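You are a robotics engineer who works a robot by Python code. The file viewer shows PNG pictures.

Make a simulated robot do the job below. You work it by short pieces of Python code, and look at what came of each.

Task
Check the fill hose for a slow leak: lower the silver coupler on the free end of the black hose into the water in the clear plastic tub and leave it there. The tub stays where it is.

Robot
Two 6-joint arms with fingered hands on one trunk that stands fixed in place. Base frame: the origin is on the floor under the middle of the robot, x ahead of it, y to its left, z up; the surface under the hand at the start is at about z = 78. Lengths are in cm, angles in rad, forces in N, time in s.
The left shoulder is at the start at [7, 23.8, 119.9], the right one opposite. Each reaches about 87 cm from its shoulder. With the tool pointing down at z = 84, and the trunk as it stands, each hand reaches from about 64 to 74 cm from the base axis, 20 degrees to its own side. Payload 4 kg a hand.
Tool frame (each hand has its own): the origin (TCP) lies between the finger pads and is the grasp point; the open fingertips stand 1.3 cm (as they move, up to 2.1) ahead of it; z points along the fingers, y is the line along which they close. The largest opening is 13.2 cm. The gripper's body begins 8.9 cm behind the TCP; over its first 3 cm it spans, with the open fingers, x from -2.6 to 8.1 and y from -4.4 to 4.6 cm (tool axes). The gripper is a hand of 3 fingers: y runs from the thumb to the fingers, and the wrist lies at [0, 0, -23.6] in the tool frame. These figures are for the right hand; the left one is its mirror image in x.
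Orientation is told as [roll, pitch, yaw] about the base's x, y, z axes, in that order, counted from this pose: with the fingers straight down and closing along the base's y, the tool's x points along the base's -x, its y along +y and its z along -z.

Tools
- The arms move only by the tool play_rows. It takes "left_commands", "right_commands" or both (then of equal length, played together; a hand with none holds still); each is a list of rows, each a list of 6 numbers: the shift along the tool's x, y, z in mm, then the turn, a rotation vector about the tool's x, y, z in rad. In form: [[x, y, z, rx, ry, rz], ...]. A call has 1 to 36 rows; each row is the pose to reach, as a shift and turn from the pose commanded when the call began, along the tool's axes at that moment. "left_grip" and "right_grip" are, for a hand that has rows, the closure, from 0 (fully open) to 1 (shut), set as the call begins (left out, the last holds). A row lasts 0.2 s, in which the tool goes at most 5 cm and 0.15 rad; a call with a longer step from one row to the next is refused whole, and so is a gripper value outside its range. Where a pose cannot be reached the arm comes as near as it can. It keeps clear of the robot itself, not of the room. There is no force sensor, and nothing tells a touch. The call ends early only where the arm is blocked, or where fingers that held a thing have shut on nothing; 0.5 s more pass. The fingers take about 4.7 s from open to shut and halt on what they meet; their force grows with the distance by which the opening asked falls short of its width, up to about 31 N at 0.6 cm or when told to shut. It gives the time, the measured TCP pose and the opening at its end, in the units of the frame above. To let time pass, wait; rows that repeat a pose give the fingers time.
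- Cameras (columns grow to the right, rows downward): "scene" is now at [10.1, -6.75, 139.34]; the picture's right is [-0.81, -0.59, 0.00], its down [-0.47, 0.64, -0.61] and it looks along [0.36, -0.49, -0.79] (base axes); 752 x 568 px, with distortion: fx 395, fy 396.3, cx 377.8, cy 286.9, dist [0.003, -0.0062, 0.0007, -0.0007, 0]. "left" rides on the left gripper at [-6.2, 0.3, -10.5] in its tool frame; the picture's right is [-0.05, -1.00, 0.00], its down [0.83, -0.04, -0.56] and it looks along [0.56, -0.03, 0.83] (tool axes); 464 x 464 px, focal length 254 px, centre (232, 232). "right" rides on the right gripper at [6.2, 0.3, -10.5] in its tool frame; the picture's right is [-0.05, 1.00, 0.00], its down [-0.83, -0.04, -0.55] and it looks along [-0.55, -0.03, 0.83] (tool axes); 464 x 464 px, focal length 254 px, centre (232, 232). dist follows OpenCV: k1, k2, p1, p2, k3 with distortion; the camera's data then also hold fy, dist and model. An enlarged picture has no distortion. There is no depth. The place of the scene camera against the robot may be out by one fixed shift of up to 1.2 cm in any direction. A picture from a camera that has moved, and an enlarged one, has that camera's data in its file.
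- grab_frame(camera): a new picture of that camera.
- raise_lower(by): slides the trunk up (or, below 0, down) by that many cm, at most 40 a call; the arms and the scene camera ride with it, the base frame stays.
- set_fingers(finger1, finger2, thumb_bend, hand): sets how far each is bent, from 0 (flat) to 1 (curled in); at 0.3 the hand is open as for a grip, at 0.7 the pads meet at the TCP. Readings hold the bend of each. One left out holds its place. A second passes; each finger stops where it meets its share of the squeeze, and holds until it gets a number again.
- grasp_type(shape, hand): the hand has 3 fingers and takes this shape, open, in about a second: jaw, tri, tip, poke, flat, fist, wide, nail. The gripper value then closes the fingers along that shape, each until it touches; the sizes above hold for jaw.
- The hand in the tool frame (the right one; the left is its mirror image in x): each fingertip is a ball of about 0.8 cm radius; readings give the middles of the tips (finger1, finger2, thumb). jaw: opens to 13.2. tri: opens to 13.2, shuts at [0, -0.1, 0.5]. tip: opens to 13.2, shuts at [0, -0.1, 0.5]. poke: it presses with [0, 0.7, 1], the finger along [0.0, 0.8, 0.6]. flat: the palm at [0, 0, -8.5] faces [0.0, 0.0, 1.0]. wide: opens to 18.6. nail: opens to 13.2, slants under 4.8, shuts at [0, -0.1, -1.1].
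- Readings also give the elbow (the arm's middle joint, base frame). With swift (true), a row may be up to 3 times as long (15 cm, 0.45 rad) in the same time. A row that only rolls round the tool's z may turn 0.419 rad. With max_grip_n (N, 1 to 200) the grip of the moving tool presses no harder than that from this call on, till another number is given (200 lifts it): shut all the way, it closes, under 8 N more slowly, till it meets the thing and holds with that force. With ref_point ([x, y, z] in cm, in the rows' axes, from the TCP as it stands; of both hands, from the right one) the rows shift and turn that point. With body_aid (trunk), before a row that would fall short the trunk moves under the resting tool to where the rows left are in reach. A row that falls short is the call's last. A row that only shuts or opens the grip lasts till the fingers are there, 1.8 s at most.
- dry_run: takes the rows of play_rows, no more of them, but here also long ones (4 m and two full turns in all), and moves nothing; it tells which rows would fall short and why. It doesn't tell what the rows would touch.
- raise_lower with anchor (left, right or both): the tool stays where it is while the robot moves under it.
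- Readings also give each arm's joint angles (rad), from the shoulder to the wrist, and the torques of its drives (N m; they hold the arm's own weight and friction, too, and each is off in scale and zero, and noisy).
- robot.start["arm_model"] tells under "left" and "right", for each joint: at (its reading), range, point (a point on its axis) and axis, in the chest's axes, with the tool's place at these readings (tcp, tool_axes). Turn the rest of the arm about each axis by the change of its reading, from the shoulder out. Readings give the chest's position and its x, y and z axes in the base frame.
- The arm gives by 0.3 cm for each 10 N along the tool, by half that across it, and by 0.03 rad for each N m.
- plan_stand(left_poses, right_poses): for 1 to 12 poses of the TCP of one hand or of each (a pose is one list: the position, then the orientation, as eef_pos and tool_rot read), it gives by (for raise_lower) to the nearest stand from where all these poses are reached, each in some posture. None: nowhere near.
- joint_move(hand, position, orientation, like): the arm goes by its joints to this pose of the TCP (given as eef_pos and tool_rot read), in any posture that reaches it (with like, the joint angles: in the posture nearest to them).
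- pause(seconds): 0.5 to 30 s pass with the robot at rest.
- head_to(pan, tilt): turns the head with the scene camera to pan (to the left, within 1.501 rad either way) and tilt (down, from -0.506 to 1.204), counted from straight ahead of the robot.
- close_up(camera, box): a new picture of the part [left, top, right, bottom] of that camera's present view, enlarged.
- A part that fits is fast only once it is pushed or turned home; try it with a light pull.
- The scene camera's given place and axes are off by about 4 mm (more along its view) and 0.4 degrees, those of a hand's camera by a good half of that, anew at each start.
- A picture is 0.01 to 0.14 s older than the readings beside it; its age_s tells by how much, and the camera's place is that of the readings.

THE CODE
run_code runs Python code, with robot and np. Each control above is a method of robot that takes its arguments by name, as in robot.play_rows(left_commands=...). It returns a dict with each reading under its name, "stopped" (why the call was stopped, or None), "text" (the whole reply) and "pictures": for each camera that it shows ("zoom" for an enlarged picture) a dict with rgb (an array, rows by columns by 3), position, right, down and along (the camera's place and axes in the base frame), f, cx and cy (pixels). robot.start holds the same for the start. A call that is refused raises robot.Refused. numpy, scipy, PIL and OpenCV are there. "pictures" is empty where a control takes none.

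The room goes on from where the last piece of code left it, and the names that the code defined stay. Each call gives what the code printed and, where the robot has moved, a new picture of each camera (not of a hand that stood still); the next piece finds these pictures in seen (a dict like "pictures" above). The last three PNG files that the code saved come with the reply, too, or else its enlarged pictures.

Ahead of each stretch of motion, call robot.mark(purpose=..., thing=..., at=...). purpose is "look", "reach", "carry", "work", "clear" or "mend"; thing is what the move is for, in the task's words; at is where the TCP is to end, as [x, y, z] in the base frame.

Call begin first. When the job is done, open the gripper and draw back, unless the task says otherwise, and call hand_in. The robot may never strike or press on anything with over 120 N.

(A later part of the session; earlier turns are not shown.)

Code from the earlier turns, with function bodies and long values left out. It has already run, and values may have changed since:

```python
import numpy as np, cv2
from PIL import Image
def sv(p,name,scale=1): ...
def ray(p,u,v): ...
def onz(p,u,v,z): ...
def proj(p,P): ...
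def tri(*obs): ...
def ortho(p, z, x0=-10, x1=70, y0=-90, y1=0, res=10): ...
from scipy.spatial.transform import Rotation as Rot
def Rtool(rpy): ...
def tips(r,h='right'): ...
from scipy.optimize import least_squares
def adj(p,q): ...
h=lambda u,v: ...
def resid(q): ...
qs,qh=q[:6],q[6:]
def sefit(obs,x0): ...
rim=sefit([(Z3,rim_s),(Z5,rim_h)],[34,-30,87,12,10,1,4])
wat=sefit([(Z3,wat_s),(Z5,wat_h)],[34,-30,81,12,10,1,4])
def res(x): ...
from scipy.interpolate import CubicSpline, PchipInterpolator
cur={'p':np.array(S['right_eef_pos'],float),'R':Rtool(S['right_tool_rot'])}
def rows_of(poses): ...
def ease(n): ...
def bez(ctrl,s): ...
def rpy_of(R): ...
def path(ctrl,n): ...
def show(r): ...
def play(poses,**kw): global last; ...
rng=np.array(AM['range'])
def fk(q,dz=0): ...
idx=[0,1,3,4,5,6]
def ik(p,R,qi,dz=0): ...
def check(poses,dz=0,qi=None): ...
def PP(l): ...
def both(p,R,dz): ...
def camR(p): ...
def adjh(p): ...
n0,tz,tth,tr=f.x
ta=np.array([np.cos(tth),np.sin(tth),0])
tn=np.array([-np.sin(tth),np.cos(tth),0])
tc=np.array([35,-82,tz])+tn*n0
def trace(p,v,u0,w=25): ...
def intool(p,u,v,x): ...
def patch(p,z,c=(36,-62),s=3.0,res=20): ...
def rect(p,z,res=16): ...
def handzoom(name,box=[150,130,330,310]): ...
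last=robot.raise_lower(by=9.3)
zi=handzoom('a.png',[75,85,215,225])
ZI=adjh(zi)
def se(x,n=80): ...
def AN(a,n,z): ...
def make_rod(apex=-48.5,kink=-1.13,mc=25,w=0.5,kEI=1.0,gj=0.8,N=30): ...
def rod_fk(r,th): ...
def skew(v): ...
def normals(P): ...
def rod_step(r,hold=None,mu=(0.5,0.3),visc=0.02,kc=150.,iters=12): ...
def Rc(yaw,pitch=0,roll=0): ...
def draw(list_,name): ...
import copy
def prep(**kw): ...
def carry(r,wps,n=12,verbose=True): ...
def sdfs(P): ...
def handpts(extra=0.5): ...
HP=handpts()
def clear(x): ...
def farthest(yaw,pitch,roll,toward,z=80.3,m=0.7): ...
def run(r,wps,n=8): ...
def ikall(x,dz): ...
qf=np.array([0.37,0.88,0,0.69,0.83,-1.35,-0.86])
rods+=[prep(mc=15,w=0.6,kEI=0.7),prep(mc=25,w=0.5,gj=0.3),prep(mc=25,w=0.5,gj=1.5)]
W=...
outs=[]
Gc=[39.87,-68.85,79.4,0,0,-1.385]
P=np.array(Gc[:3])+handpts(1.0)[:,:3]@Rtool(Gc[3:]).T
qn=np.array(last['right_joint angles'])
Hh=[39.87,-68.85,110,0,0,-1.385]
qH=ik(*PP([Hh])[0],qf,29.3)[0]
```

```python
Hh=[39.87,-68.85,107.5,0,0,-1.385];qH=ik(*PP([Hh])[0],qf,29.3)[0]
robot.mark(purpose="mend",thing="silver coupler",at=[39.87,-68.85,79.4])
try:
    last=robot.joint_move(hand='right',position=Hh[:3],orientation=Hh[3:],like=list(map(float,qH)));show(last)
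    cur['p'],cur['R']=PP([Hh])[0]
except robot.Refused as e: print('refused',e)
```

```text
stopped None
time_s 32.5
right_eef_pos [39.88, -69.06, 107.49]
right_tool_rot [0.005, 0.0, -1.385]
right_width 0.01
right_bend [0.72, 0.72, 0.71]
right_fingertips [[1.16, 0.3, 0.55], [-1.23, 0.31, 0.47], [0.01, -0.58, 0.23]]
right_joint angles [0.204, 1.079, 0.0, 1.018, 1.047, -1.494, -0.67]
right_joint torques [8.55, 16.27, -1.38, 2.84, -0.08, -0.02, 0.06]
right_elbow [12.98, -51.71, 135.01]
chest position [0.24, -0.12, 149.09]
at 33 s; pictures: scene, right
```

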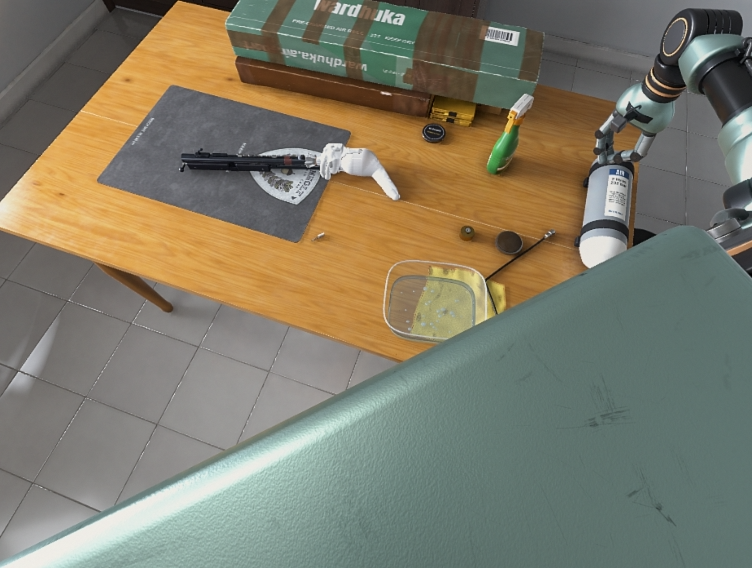

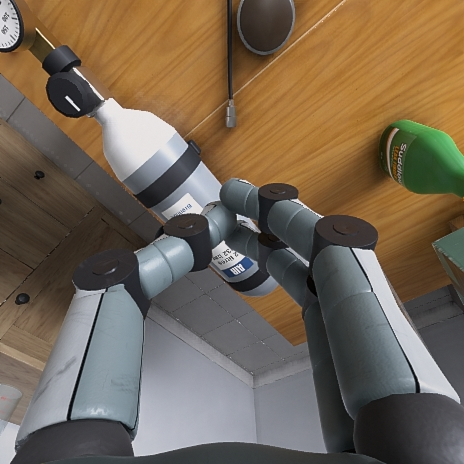

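```python
robot.mark(purpose="mend",thing="silver coupler",at=[39.87,-68.85,79.4])
last=robot.raise_lower(by=-18.5);cur['p']=cur['p']+[0,0,-18.5]
P5=path([[39.87,-68.8,83.5,0,0,-1.385]],9)
d=robot.dry_run(right_commands=rows_of(P5+PP([[39.87,-68.85,79.2,0,0,-1.385]])))['text'];print(d)
if 'every row' in d: play(P5,right_grip=0.76)
zm=handzoom('a.png',[140,110,320,290])
ze=robot.close_up(camera='scene',box=[530,100,710,240])['pictures']['zoom'];sv(ze,'c.png')
```

```text
every row is in reach
right fingertips at the last pose, as now bent (base frame): [[39.9, -67.6, 78.7], [40.4, -70.0, 78.7], [39.3, -69.0, 79.0]]
stopped None
time_s 37.4
right_eef_pos [39.58, -68.83, 83.45]
right_tool_rot [0.003, 0.001, -1.385]
right_width 3.1
right_bend [0.6, 0.6, 0.61]
right_fingertips [[1.16, 2.49, 0.47], [-1.27, 2.4, 0.56], [-0.01, -2.5, 0.42]]
right_joint angles [0.279, 0.958, 0.0, 0.855, 0.925, -1.415, -0.763]
right_joint torques [8.86, 15.85, -1.25, 3.3, -0.06, 0.06, 0.02]
right_elbow [14.83, -49.82, 114.24]
chest position [0.26, -0.06, 130.66]
at 37 s; pictures: scene, right, left, a.png, c.png
```

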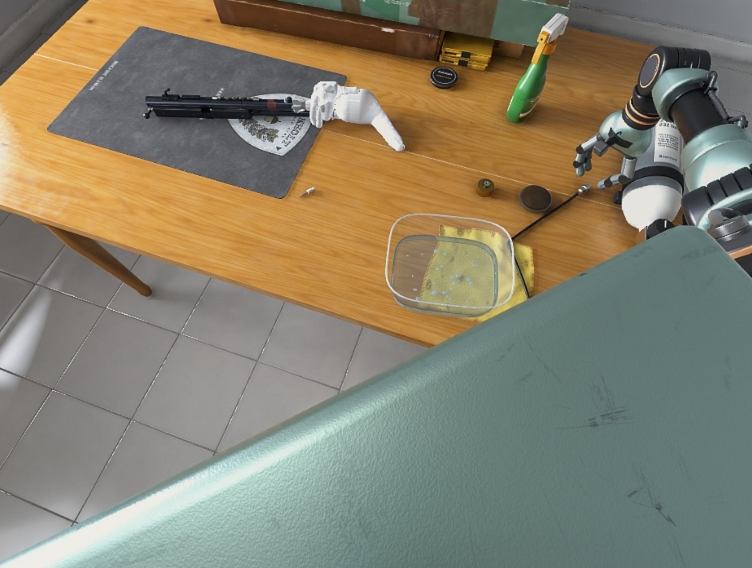

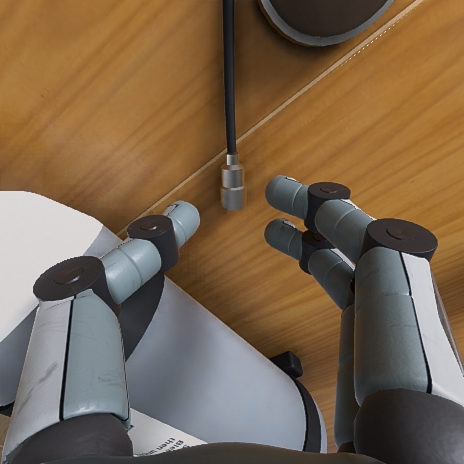

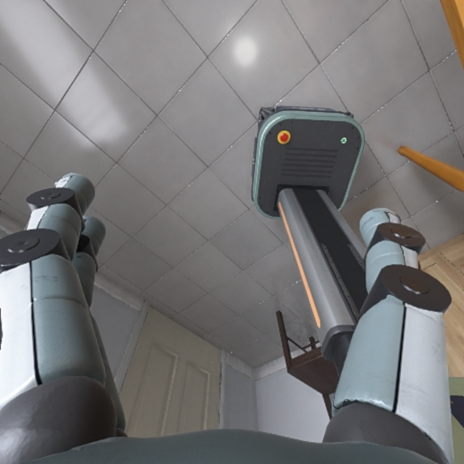

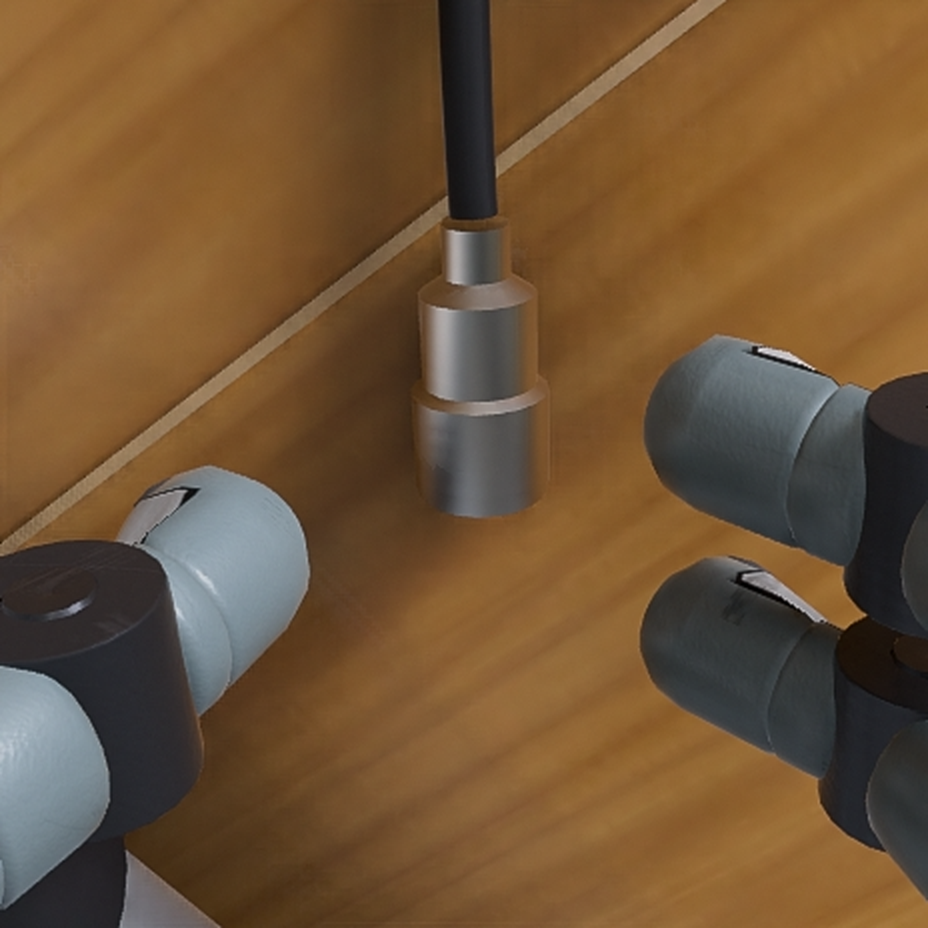

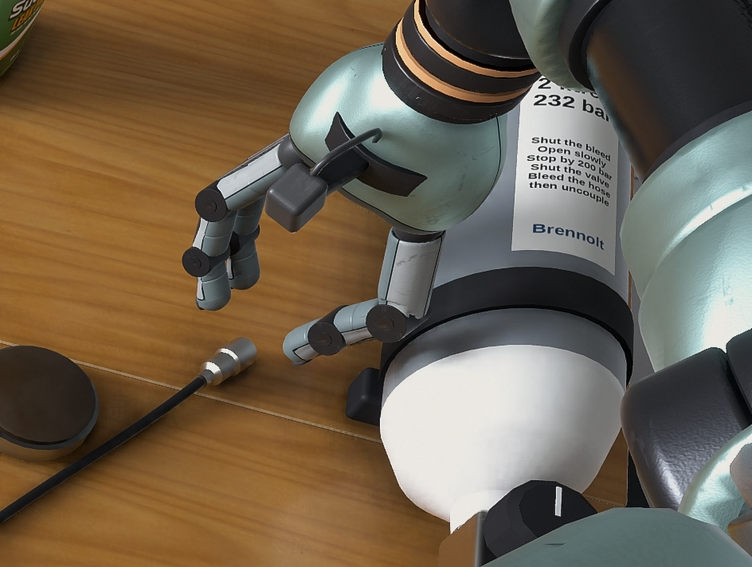

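```python
ZM=adjh(zm);pB=np.array(last['right_eef_pos']);RtB=Rtool(last['right_tool_rot'])
print('neck',tri((ZM,*h(475,220)),(ZI,*h(287,342))), tri((zm,*h(475,220)),(zi,*h(287,342))))
print('step',tri((ZM,*h(481,395)),(ZI,*h(178,318))))
for cam in (ZM,zm):
  for n_,(u,v),z in [('neck',(475,220),78.65),('mid rear',(477,292),78.7),('step',(481,395),78.7),('end top',(484,516),79.55),('end axis',(484,492),78.7)]:
    P=onz(cam,*h(u,v),z);print(n_,P,RtB.T@(P-pB))
print('dia',np.linalg.norm(onz(ZM,*h(412,400),78.7)-onz(ZM,*h(551,395),78.7)),np.linalg.norm(onz(ZM,*h(418,300),78.7)-onz(ZM,*h(537,295),78.7)))
rcE=seen['right']
for u,v in [(68,279),(33,291)]:
    k=intool(rcE,u,v,1.1);print(k)
    for x in(1.1,-1.1):
        P=pB+RtB@np.r_[x,k[1:]];print('  n',(P-tc)@tn,'along',(P-tc)@ta,P[2])
print('tank edge check',proj(adjh(rcE),[AN(a,4.7,85) for a in(-3,0,5)]))
print('tip edges',intool(zm,*h(309,565),0),intool(zm,*h(645,425),1.2),intool(zm,*h(640,635),-1.2))
```

```text
neck (array([ 39.48, -66.91,  79.  ]), [0.07, 0.07]) (array([ 39.5 , -67.  ,  78.61]), [0.06, 0.06])
step (array([ 39.8 , -68.89,  79.21]), [0.1, 0.1])
neck [ 39.51 -67.09  78.65] [1.72 0.24 4.8 ]
mid rear [ 39.65 -67.91  78.7 ] [0.88 0.22 4.75]
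step [ 39.88 -69.21  78.7 ] [-0.43  0.21  4.75]
end top [ 40.08 -70.44  79.55] [-1.68  0.19  3.9 ]
end axis [ 40.1  -70.55  78.7 ] [-1.79  0.18  4.75]
neck [ 39.5  -67.05  78.65] [1.76 0.24 4.8 ]
mid rear [ 39.64 -67.87  78.7 ] [0.93 0.22 4.75]
step [ 39.87 -69.16  78.7 ] [-0.38  0.2   4.75]
end top [ 40.07 -70.39  79.55] [-1.63  0.18  3.9 ]
end axis [ 40.09 -70.5   78.7 ] [-1.74  0.18  4.75]
dia 1.7327566674674948 1.4192086879579788
[ 1.1  -4.66 -4.88]
  n 8.41692723911572 along -9.582447522519049 88.31656824725822
  n 7.1683788642241435 along -7.7710607290491405 88.31436824762488
[ 1.1  -5.44 -5.32]
  n 7.7793677181372045 along -10.021368908719033 88.75634172065571
  n 6.530819343245628 along -8.209982115249126 88.75414172102239
tank edge check [[164.48 332.52]
 [199.38 356.  ]
 [246.18 387.47]]
tip edges [ 0.   -1.39  0.13] [1.2  1.73 0.28] [-1.2   1.75  0.51]
at 37 s; pictures: none, as the robot has not moved
```

```python
G=[39.88,-69.0,79.48,0.015,0,-1.395]
robot.mark(purpose="mend",thing="silver coupler",at=G[:3])
play(path([[39.88,-69.0,81.5,0.015,0,-1.395],G],9))
zm=handzoom('a.png',[160,130,320,290])
```

```text
stopped None
time_s 39.5
right_eef_pos [39.94, -69.01, 79.35]
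right_tool_rot [0.012, 0.007, -1.392]
right_width 3.09
right_bend [0.6, 0.6, 0.61]
right_fingertips [[1.16, 2.49, 0.47], [-1.27, 2.4, 0.56], [-0.01, -2.5, 0.42]]
right_joint angles [0.387, 0.878, 0.0, 0.649, 0.838, -1.319, -0.866]
right_joint torques [8.36, 14.72, -1.19, 3.64, 0.05, 0.02, 0.07]
right_elbow [17.32, -48.31, 112.94]
chest position [0.27, -0.04, 130.66]
at 40 s; pictures: scene, right, a.png
```

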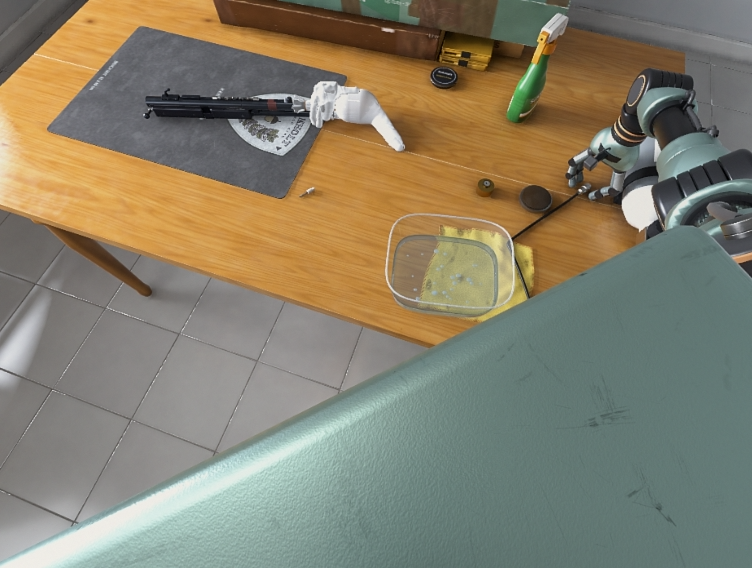

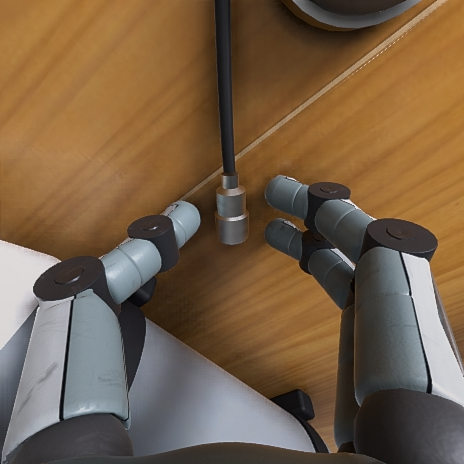

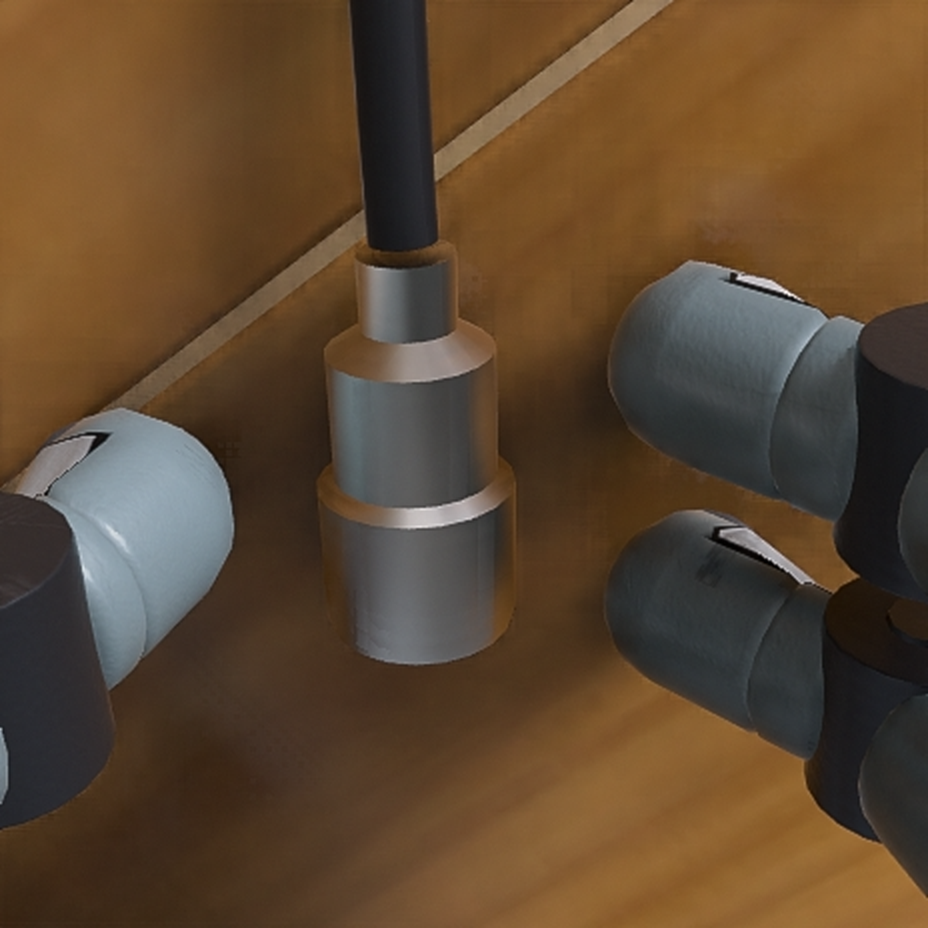

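```python
robot.mark(purpose="mend",thing="silver coupler",at=G[:3])
play(PP([G]),right_grip=1.0,max_grip_n=20)
zm=handzoom('a.png',[160,130,320,290])
```

```text
stopped None
time_s 41.2
right_eef_pos [39.76, -69.11, 79.4]
right_tool_rot [0.013, 0.0, -1.393]
right_width 1.1
right_bend [0.67, 0.67, 0.67]
right_fingertips [[1.17, 1.26, 0.46], [-1.19, 1.24, 0.43], [-0.01, -1.43, 0.4]]
right_joint angles [0.372, 0.88, 0.0, 0.667, 0.846, -1.314, -0.855]
right_joint torques [8.66, 14.59, -1.32, 3.72, 0.18, -0.01, 0.02]
right_elbow [17.13, -48.6, 112.86]
chest position [0.25, -0.05, 130.66]
at 41 s; pictures: scene, right, a.png
```

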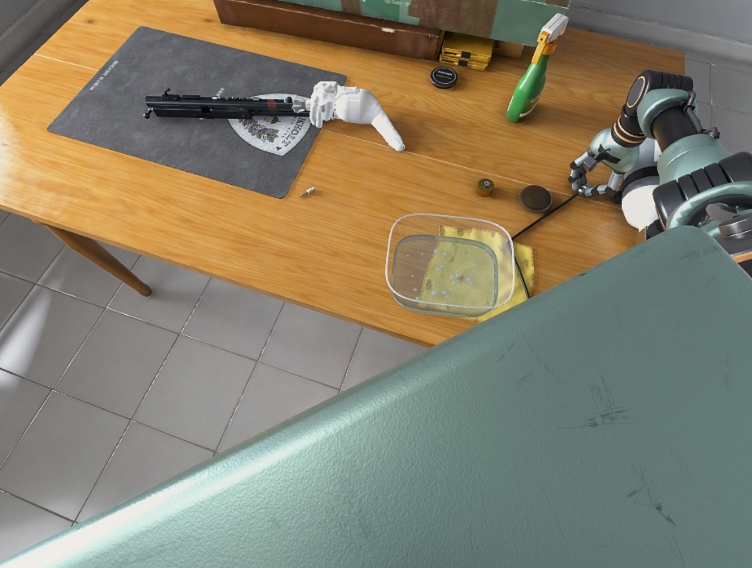

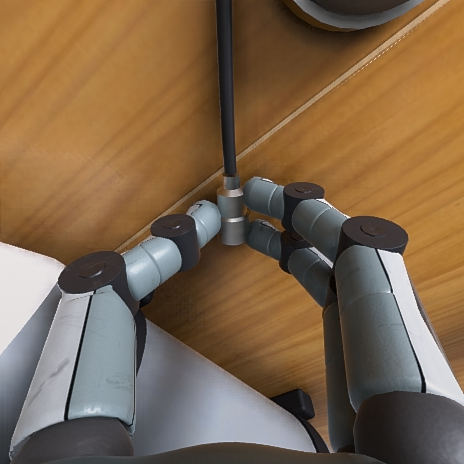

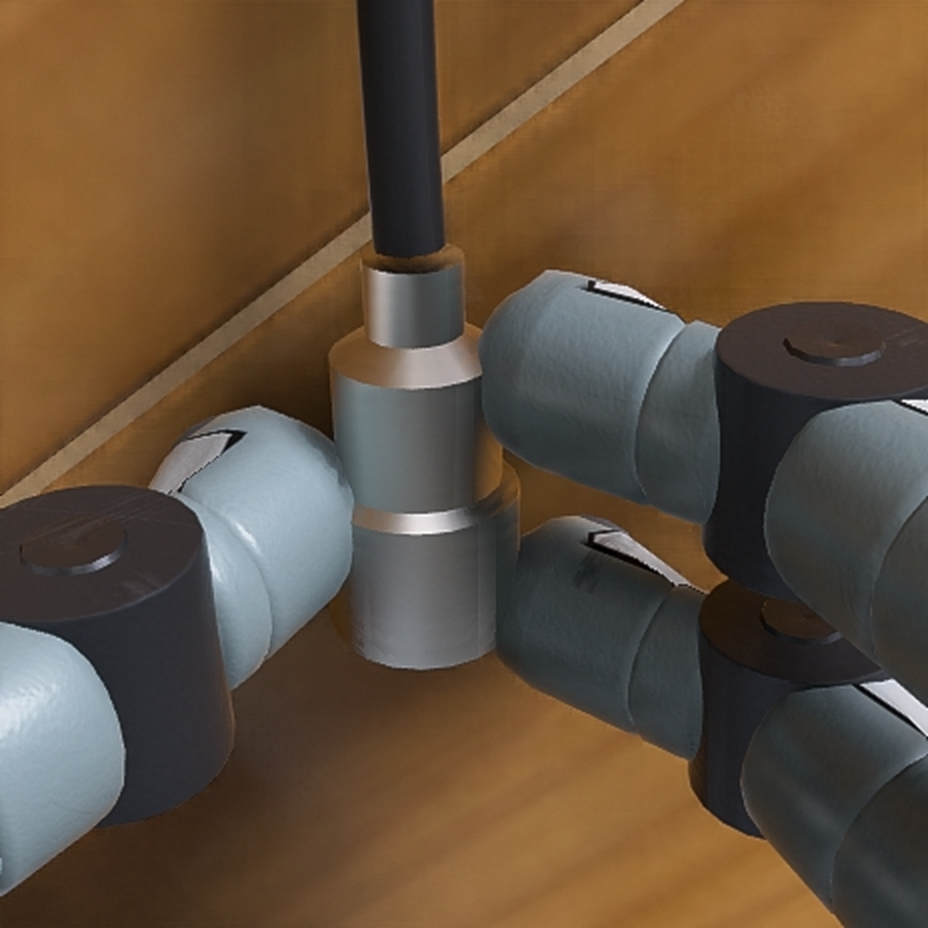

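```python
U=[40.2,-68.7,83.8,0.015,0.03,-1.37]
robot.mark(purpose="carry",thing="silver coupler",at=[40.2,-68.7,102.3])
play(path([U],8))
zm=handzoom('a.png',[160,130,320,290])
```

```text
stopped None
time_s 43.1
right_eef_pos [40.21, -68.7, 83.69]
right_tool_rot [0.016, 0.031, -1.367]
right_width 1.11
right_bend [0.67, 0.67, 0.67]
right_fingertips [[1.17, 1.26, 0.46], [-1.19, 1.24, 0.43], [-0.01, -1.43, 0.4]]
right_joint angles [0.323, 0.953, 0.0, 0.806, 0.932, -1.429, -0.815]
right_joint torques [9.43, 15.56, -1.27, 3.35, -0.05, -0.15, -0.04]
right_elbow [15.8, -49.9, 113.89]
chest position [0.26, -0.07, 130.66]
at 43 s; pictures: scene, right, a.png
```

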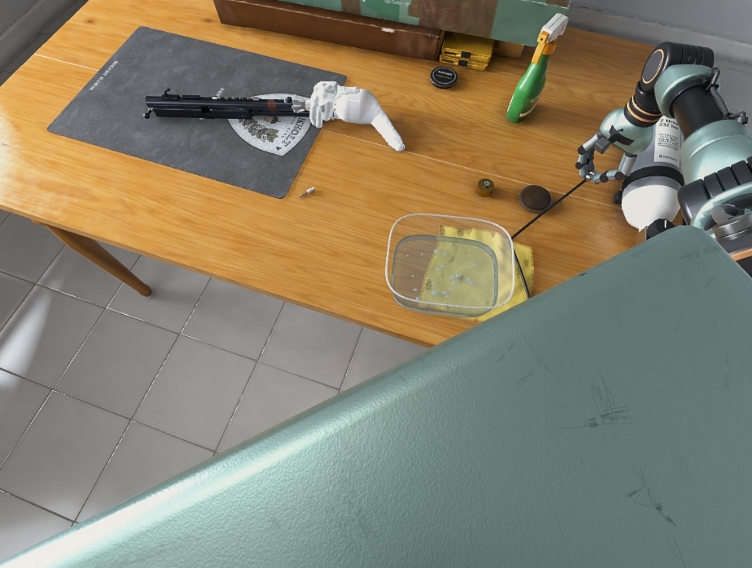

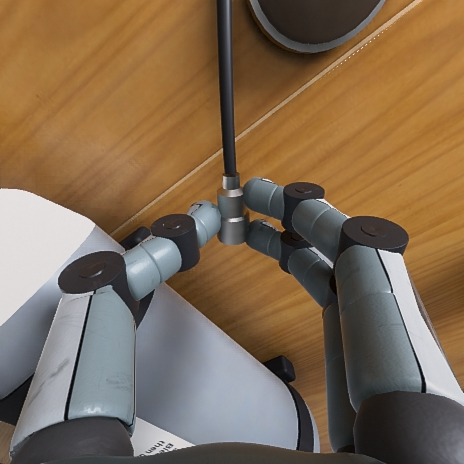

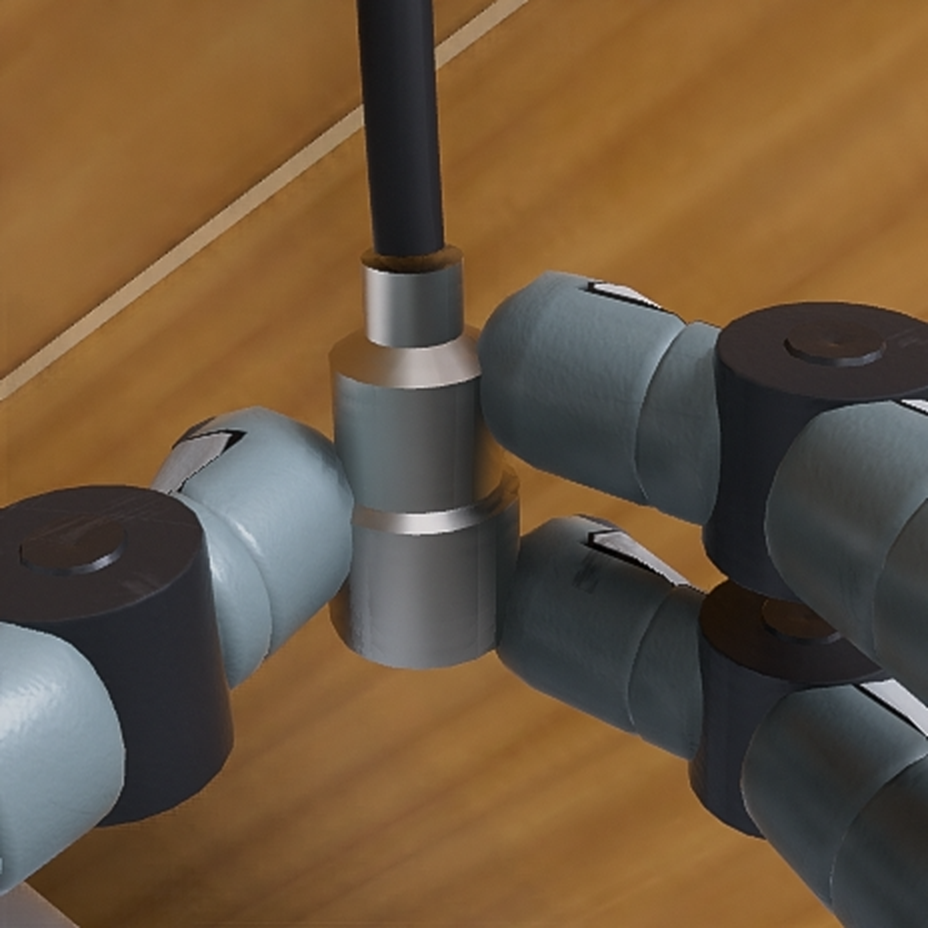

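```python
robot.mark(purpose="carry",thing="silver coupler",at=[40.2,-68.7,102.3])
last=robot.raise_lower(by=18.5);cur['p']=cur['p']+[0,0,18.5];show(last)
zm=handzoom('a.png',[160,130,320,290])
zs=robot.close_up(camera='scene',box=[370,150,640,354])['pictures']['zoom'];sv(zs,'c.png')
```

```text
stopped None
time_s 45.9
right_eef_pos [40.22, -68.66, 102.09]
right_tool_rot [0.016, 0.031, -1.367]
right_width 1.14
right_bend [0.67, 0.67, 0.67]
right_fingertips [[1.17, 1.26, 0.46], [-1.19, 1.24, 0.43], [-0.01, -1.43, 0.4]]
right_joint angles [0.323, 0.953, 0.0, 0.808, 0.932, -1.429, -0.815]
right_joint torques [8.64, 16.57, -1.29, 3.99, 0.14, -0.15, 0.04]
right_elbow [15.72, -49.88, 132.45]
chest position [0.21, -0.06, 149.16]
at 46 s; pictures: scene, right, left, a.png, c.png
```

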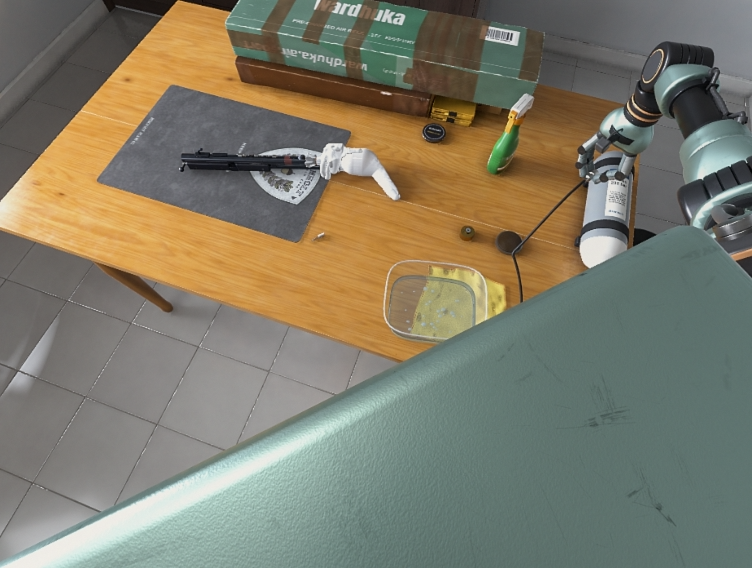

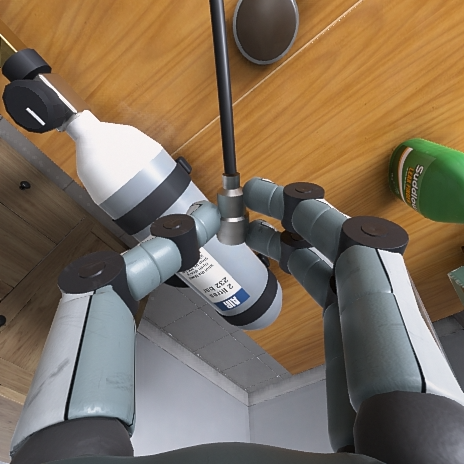

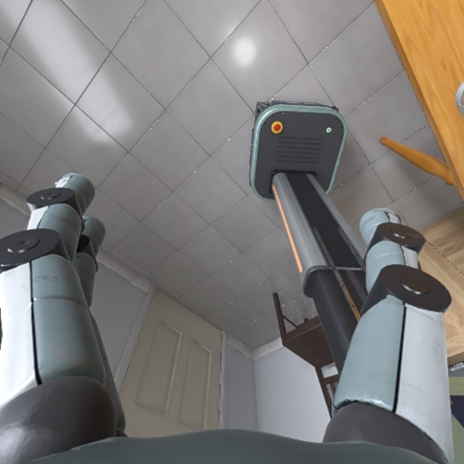

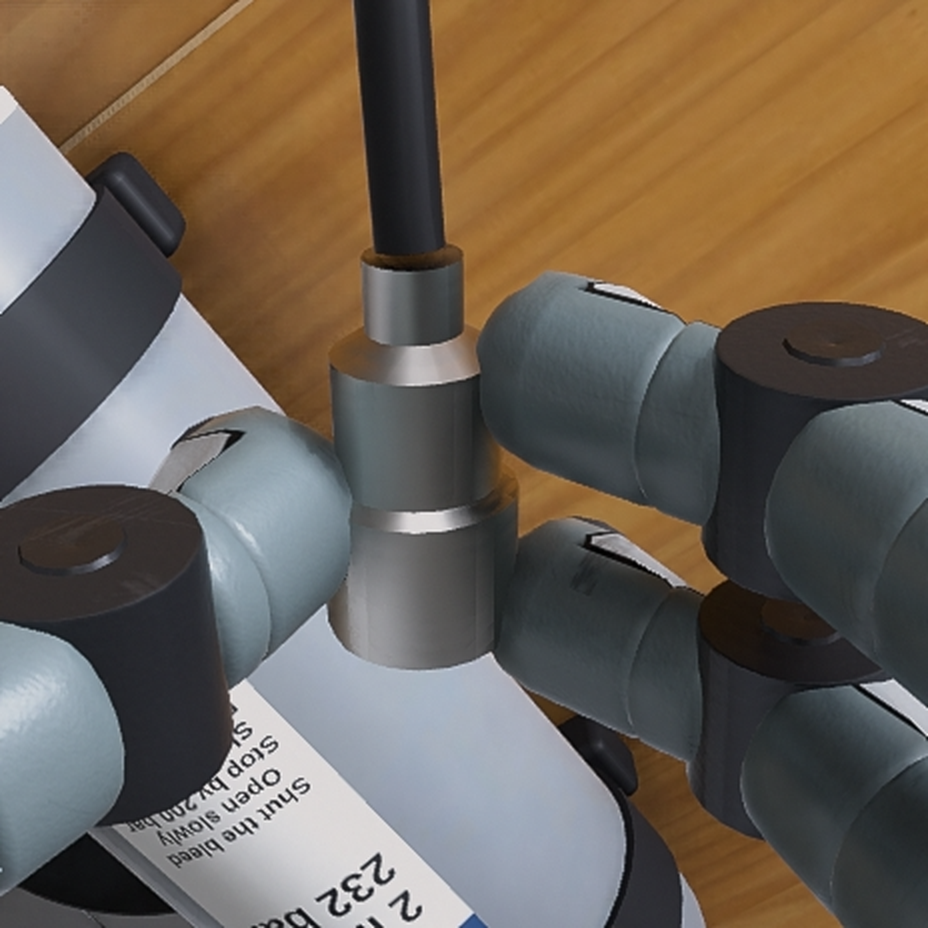

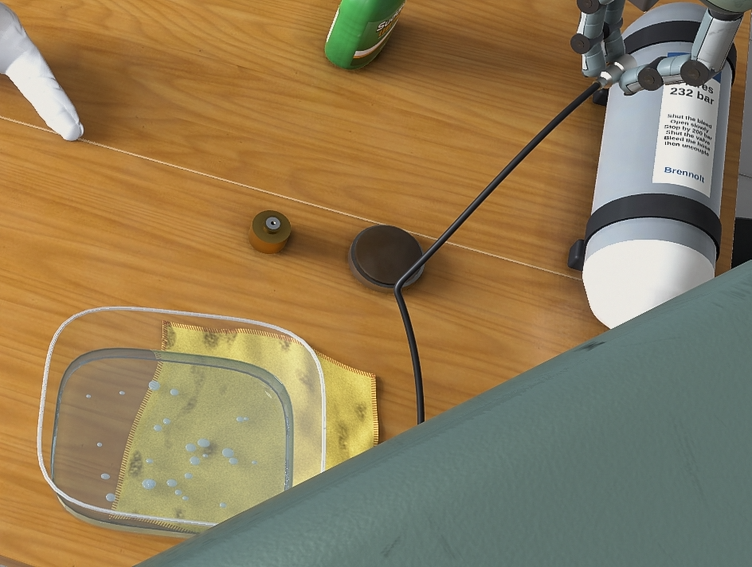

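```python
pB=np.array(last['right_eef_pos']);RtB=Rtool(last['right_tool_rot'])
known=[([49.83,-49.58,80.14],(273,223)),([42.34,-26.2,78.74],(88,396)),([41.3,-29.04,78.75],(122,393)),([35.07,-24.02,78.75],(105,476)),([32.81,-27.06,78.75],(149,484)),([40.7,-31.93,78.65],(154,385)),([32.97,-50.63,77.82],(376,373)),([46.35,-36.13,77.83],(162,320)),(pB+RtB@[1.95,0.1,0.7],(600,84))]
f=least_squares(lambda q:np.r_[(proj(adj(zs,q),[k[0] for k in known])-np.array([k[1] for k in known])).ravel()/1.5,(q[:3]-qs[:3])/0.4,q[3:]/0.007],qs);qs2=f.x;print(qs2[:3],qs2[3:]*57.3,np.abs(f.fun).max())
ZS=adj(zs,qs2)
def follow(r,wps,n=8):
    if 'w0' not in r:
        r['w0']=np.r_[r['P'][-4],-1.39,0,0];Ro=Rc(-1.39).T@r['Rs'][-1];r['Roff']=Rc(0,0,Rot.from_matrix(Ro).as_rotvec()[0])
    g=[]
    for w in wps:
        w=np.array(w,float)
        for s in np.arange(1,n+1)/n:
            x=r['w0']*(1-s)+w*s;rod_step(r,hold=(x[:3],Rc(*x[3:])@r['Roff']),mu=(.5,.5))
        r['w0']=w;g.append(sdfs(r['P'])[:,1].min())
    return np.array(g)
def release(r):
    txt='';o=[]
    for mu in (0.3,0.8):
        q_=copy.deepcopy(r)
        for i in range(50):
            if rod_step(q_,visc=0.1 if i<5 else 0.01,mu=(mu,mu),iters=8)<0.01 and i>8: break
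        o.append(q_['X']);txt+=' | %s slope %2.0f load %4.1f'%(np.round(q_['P'][-4],1),np.degrees(np.arcsin(-q_['Rs'][-1][2,0])),q_['load'])
    return txt,o
live=[copy.deepcopy(r_) for r_ in rods]
for r_ in live: follow(r_,[[40.2,-68.7,83.1,-1.37,0.03,0],[40.2,-68.7,101.4,-1.37,0.03,0]],10);print(r_['X'][r_['ki']])
cols=[(255,255,255),(255,0,0),(0,200,0),(0,0,255),(200,0,200),(0,220,220),(255,255,0),(120,120,0)]
def overlay(z,Z,rs,name):
    im=np.asarray(z['rgb']).astype(np.uint8).copy()
    for i,r_ in enumerate(rs): cv2.polylines(im,[proj(Z,r_['X']).astype(np.int32)],False,cols[i],1,cv2.LINE_AA)
    Image.fromarray(im).resize((1128,850),Image.LANCZOS).save(name)
overlay(zs,ZS,live,'a.png')
nk=pB+RtB@[1.95,0.1,0.7]
for z in (88,90,92,94,96,98): P=onz(ZS,398,288,z);print(P,np.linalg.norm(P-nk))
```

```text
[-0.43 -0.71  0.53] [-0.31 -0.06 -0.34] 1.711245740546019
[ 35.71 -48.05  91.  ]
[ 36.15 -49.46  90.15]
[ 35.78 -48.94  89.55]
[ 35.78 -49.86  88.3 ]
[ 35.78 -49.69  88.48]
[ 35.73 -47.81  91.44]
[ 35.52 -48.2   90.78]
[ 36.33 -51.31  88.  ] 20.75833152488695
[ 35.68 -50.11  90.  ] 20.606074401517137
[ 35.03 -48.91  92.  ] 20.737251015763462
[ 34.39 -47.71  94.  ] 21.146587432654098
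[ 33.74 -46.51  96.  ] 21.818433566806853
[ 33.1  -45.31  98.  ] 22.729523300712277
at 46 s; pictures: a.png
```

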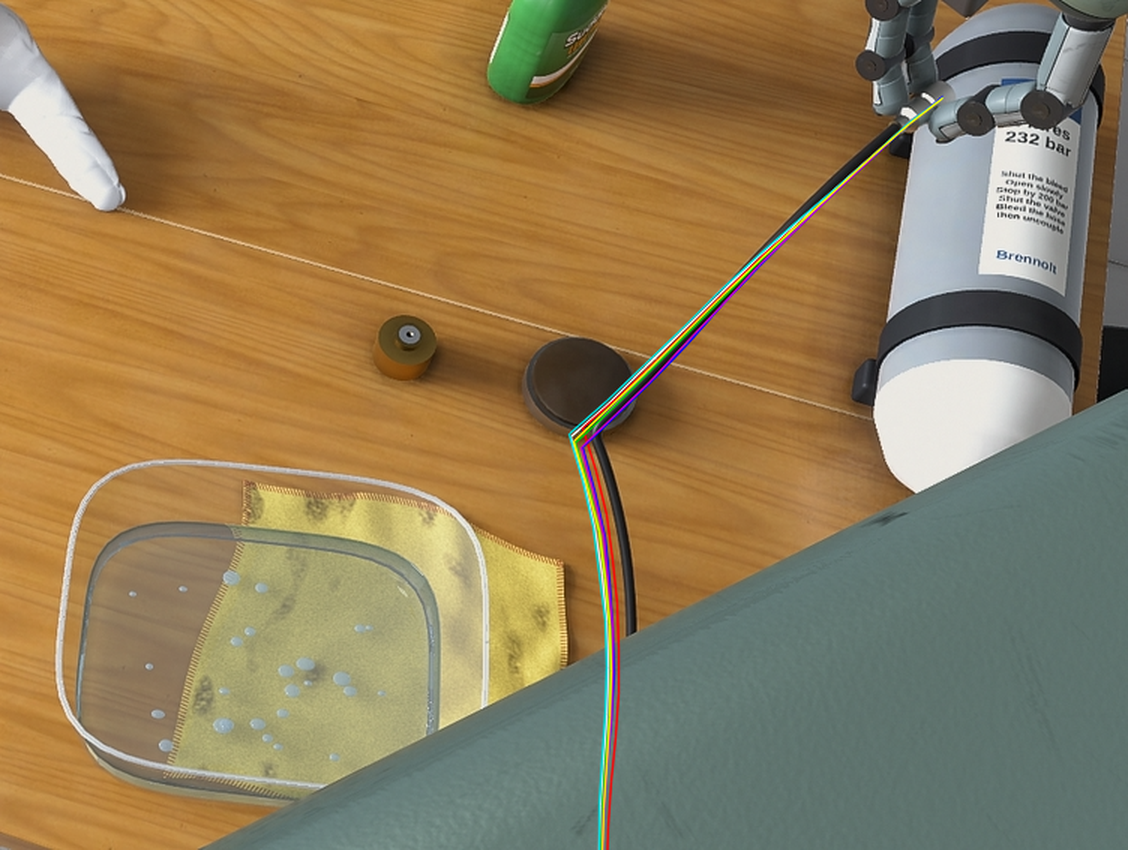

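```python
def spath(wps,n):
    c=np.array([np.r_[cur['p'],rpy_of(cur['R'])]]+wps,float)
    s=np.r_[0,np.cumsum(np.linalg.norm(np.diff(c,axis=0)*[1,1,1,15,15,15],axis=1))]
    cs=CubicSpline(s,c,bc_type='natural');return PP(cs(ease(n)*s[-1]))
def cw(poses):
    o=[]
    for p,R in poses:
        e=rpy_of(R);o.append(np.r_[p+R@[0,0.1,0.7],e[2],e[1],e[0]-0.015])
    return o
WA=[[43.5,-62.5,102.8,0.03,0.12,-0.75],[45.8,-54,102.5,0.06,0.24,-0.05],[44.3,-45,100.3,0.11,0.33,0.65]]
WB=[[40.3,-35,96.3,0.16,0.41,1.16],[37.4,-29,91.5,0.2,0.48,1.36],[36.6,-27.5,86.5,0.22,0.5,1.48]]
WC=[[36.5,-27.3,81,0.22,0.5,1.6]]
P6=spath(WA,28);qn=np.array(last['right_joint angles'])
check(P6[3::4]+PP(WB+WC),29.3,qn)
for r_ in live[:4]:
    q_=copy.deepcopy(r_);print(follow(q_,cw(PP(WA+WB+WC))),release(q_)[0])
d=robot.dry_run(right_commands=rows_of(P6+PP(WB+WC)))['text'];print(d)
if 'every row' in d:
    robot.mark(purpose="carry",thing="silver coupler",at=WC[0][:3])
    play(P6)
    zm=handzoom('a.png',[160,130,320,290])
    zs=robot.close_up(camera='scene',box=[370,150,640,354])['pictures']['zoom']
    for r_ in live: follow(r_,cw(PP(WA)))
    overlay(zs,adj(zs,qs2),live[:4],'c.png')
```

```text
[ 40.84 -67.58 102.41] [ 0.02  0.05 -1.25] [ 0.34  0.94  0.82  0.92 -1.46 -0.91] err 0.00 elbow [ 16.31 -49.6  132.27] []
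[ 42.46 -64.63 102.67] [ 0.02  0.09 -0.95] [ 0.4   0.88  0.84  0.86 -1.54 -1.17] err 0.00 elbow [ 17.74 -48.58 131.6 ] []
[ 44.44 -60.22 102.87] [ 0.04  0.15 -0.55] [ 0.48  0.79  0.85  0.73 -1.66 -1.5 ] err 0.00 elbow [ 20.27 -46.5  130.53] []
[ 45.73 -54.94 102.62] [ 0.06  0.23 -0.12] [ 0.52  0.67  0.92  0.56 -1.78 -1.83] err 0.00 elbow [ 22.29 -43.57 128.81] []
[ 45.49 -50.   101.7 ] [0.08 0.28 0.26] [ 0.47  0.55  1.06  0.41 -1.88 -2.09] err 0.00 elbow [ 22.18 -40.62 126.24] []
[ 44.67 -46.4  100.71] [0.1  0.32 0.54] [ 0.41  0.46  1.18  0.29 -1.93 -2.29] err 0.00 elbow [ 21.2  -38.11 124.02] []
[ 44.3 -45.  100.3] [0.11 0.33 0.65] [ 0.38  0.42  1.23  0.23 -1.95 -2.38] err 0.00 elbow [ 20.72 -36.98 123.15] []
[ 40.3 -35.   96.3] [0.16 0.41 1.16] [ 0.18  0.11  1.46 -0.22 -1.94 -2.78] err 0.00 elbow [ 15.79 -27.29 118.37] []
[ 37.4 -29.   91.5] [0.2  0.48 1.36] [ 0.09 -0.11  1.39 -0.52 -1.79 -2.89] err 0.00 elbow [ 13.06 -20.43 117.72] []
[ 36.6 -27.5  86.5] [0.22 0.5  1.48] [ 0.1  -0.15  1.2  -0.6  -1.62 -2.89] err 0.00 elbow [ 13.15 -19.05 117.91] []
[ 36.5 -27.3  81. ] [0.22 0.5  1.6 ] [ 0.15 -0.15  0.94 -0.64 -1.4  -2.86] err 0.00 elbow [ 14.76 -19.14 118.25] []
[4.15 4.95 6.79 8.82 8.21 6.17 4.49]  | [ 42.6 -27.3  79.5] slope 16 load 43.3 | [ 38.4 -27.8  79.5] slope 18 load 45.4
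[3.86 3.7  6.13 8.63 8.31 5.79 1.68]  | [ 41.6 -26.2  79.4] slope 11 load 30.8 | [ 39.1 -27.7  79.5] slope 15 load 33.7
[3.12 3.24 5.73 7.94 8.25 6.17 2.31]  | [ 42.2 -26.8  79.4] slope 11 load 27.7 | [ 39.6 -28.2  79.5] slope 16 load 33.2
[2.59 1.44 4.06 6.49 7.5  5.55 1.99]  | [ 42.4 -27.4  79.8] slope 25 load  8.8 | [ 39.7 -32.1  80. ] slope 29 load  1.9
every row is in reach
right fingertips at the last pose, as now bent (base frame): [[35.1, -28.5, 81.3], [35.0, -26.4, 80.2], [37.7, -27.6, 80.3]]
stopped None
time_s 52.0
right_eef_pos [44.23, -44.91, 100.17]
right_tool_rot [0.114, 0.332, 0.649]
right_width 1.11
right_bend [0.67, 0.67, 0.67]
right_fingertips [[1.17, 1.26, 0.46], [-1.19, 1.24, 0.43], [-0.01, -1.43, 0.4]]
right_joint angles [0.375, 0.428, 0.0, 1.237, 0.237, -1.951, -2.374]
right_joint torques [11.47, 7.39, -1.32, 5.28, -0.2, -0.49, 0.03]
right_elbow [20.64, -37.05, 123.14]
chest position [0.29, -0.01, 149.13]
at 52 s; pictures: scene, right, a.png, c.png
```

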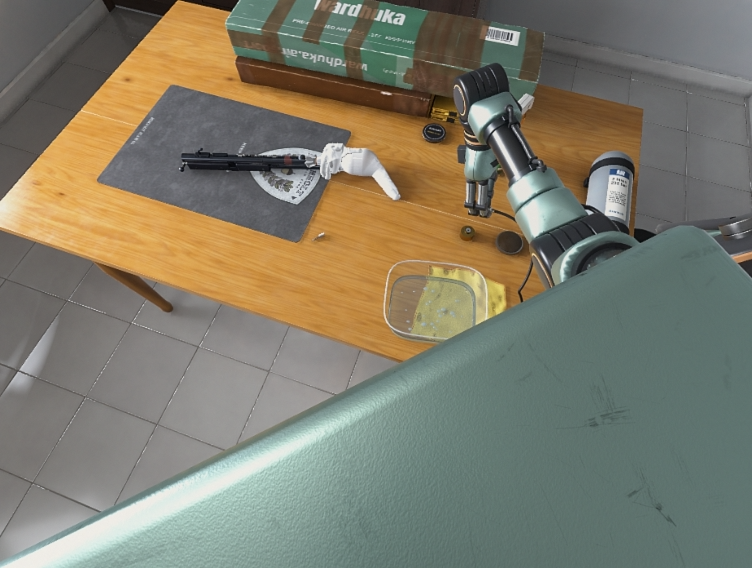

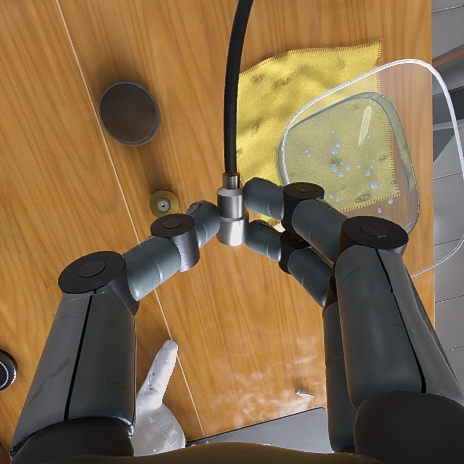

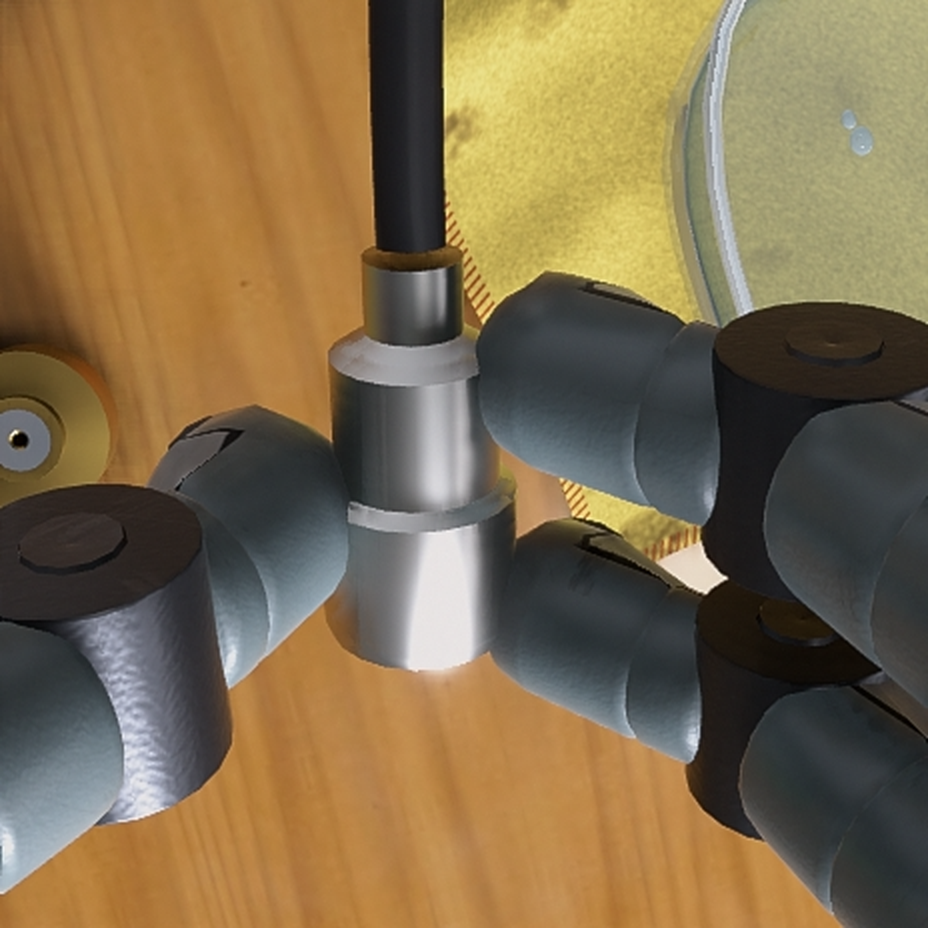

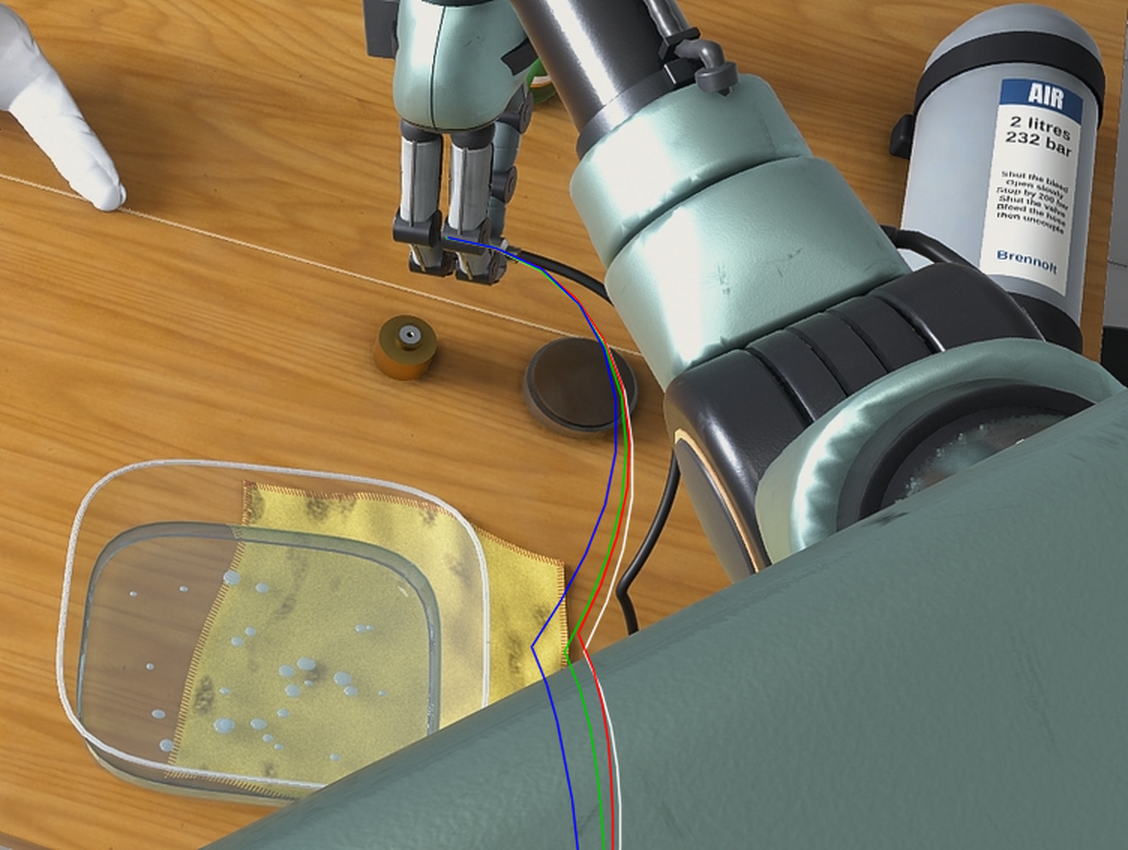

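```python
P7=spath(WB,24);print(min(clear(np.r_[p,rpy_of(R)]) for p,R in P7))
d=robot.dry_run(right_commands=rows_of(P7+PP(WC)))['text'];print(d)
if 'every row' in d:
    robot.mark(purpose="carry",thing="silver coupler",at=WC[0][:3])
    play(P7)
    rcF=robot.grab_frame(camera='right')['pictures']['right'];RF=adjh(rcF)
    sv(rcF,'a.png',2);im=np.array(Image.open('a.png'))
    for u,v in proj(RF,se(rim)): cv2.circle(im,(int(2*u),int(2*v)),2,(255,0,0),-1)
    for u,v in proj(RF,se(wat)): cv2.circle(im,(int(2*u),int(2*v)),2,(0,0,255),-1)
    Image.fromarray(im).save('a.png')
    zs=robot.close_up(camera='scene',box=[340,180,580,361])['pictures']['zoom']
    for r_ in live: follow(r_,cw(PP(WB)))
    overlay(zs,adj(zs,qs2),live[:4],'c.png')
```

```text
3.6013954770031757
every row is in reach
right fingertips at the last pose, as now bent (base frame): [[35.1, -28.5, 81.3], [35.0, -26.4, 80.2], [37.7, -27.6, 80.3]]
stopped None
time_s 57.7
right_eef_pos [36.54, -27.38, 86.51]
right_tool_rot [0.219, 0.501, 1.475]
right_width 1.1
right_bend [0.68, 0.67, 0.67]
right_fingertips [[1.17, 1.26, 0.46], [-1.19, 1.24, 0.43], [-0.01, -1.43, 0.4]]
right_joint angles [0.089, -0.148, 0.0, 1.215, -0.599, -1.621, -2.887]
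right_joint torques [8.07, -0.89, -1.25, 5.44, -0.35, -0.47, -0.02]
right_elbow [12.94, -18.96, 117.93]
chest position [0.23, 0.06, 149.14]
at 58 s; pictures: scene, right, a.png, c.png
```

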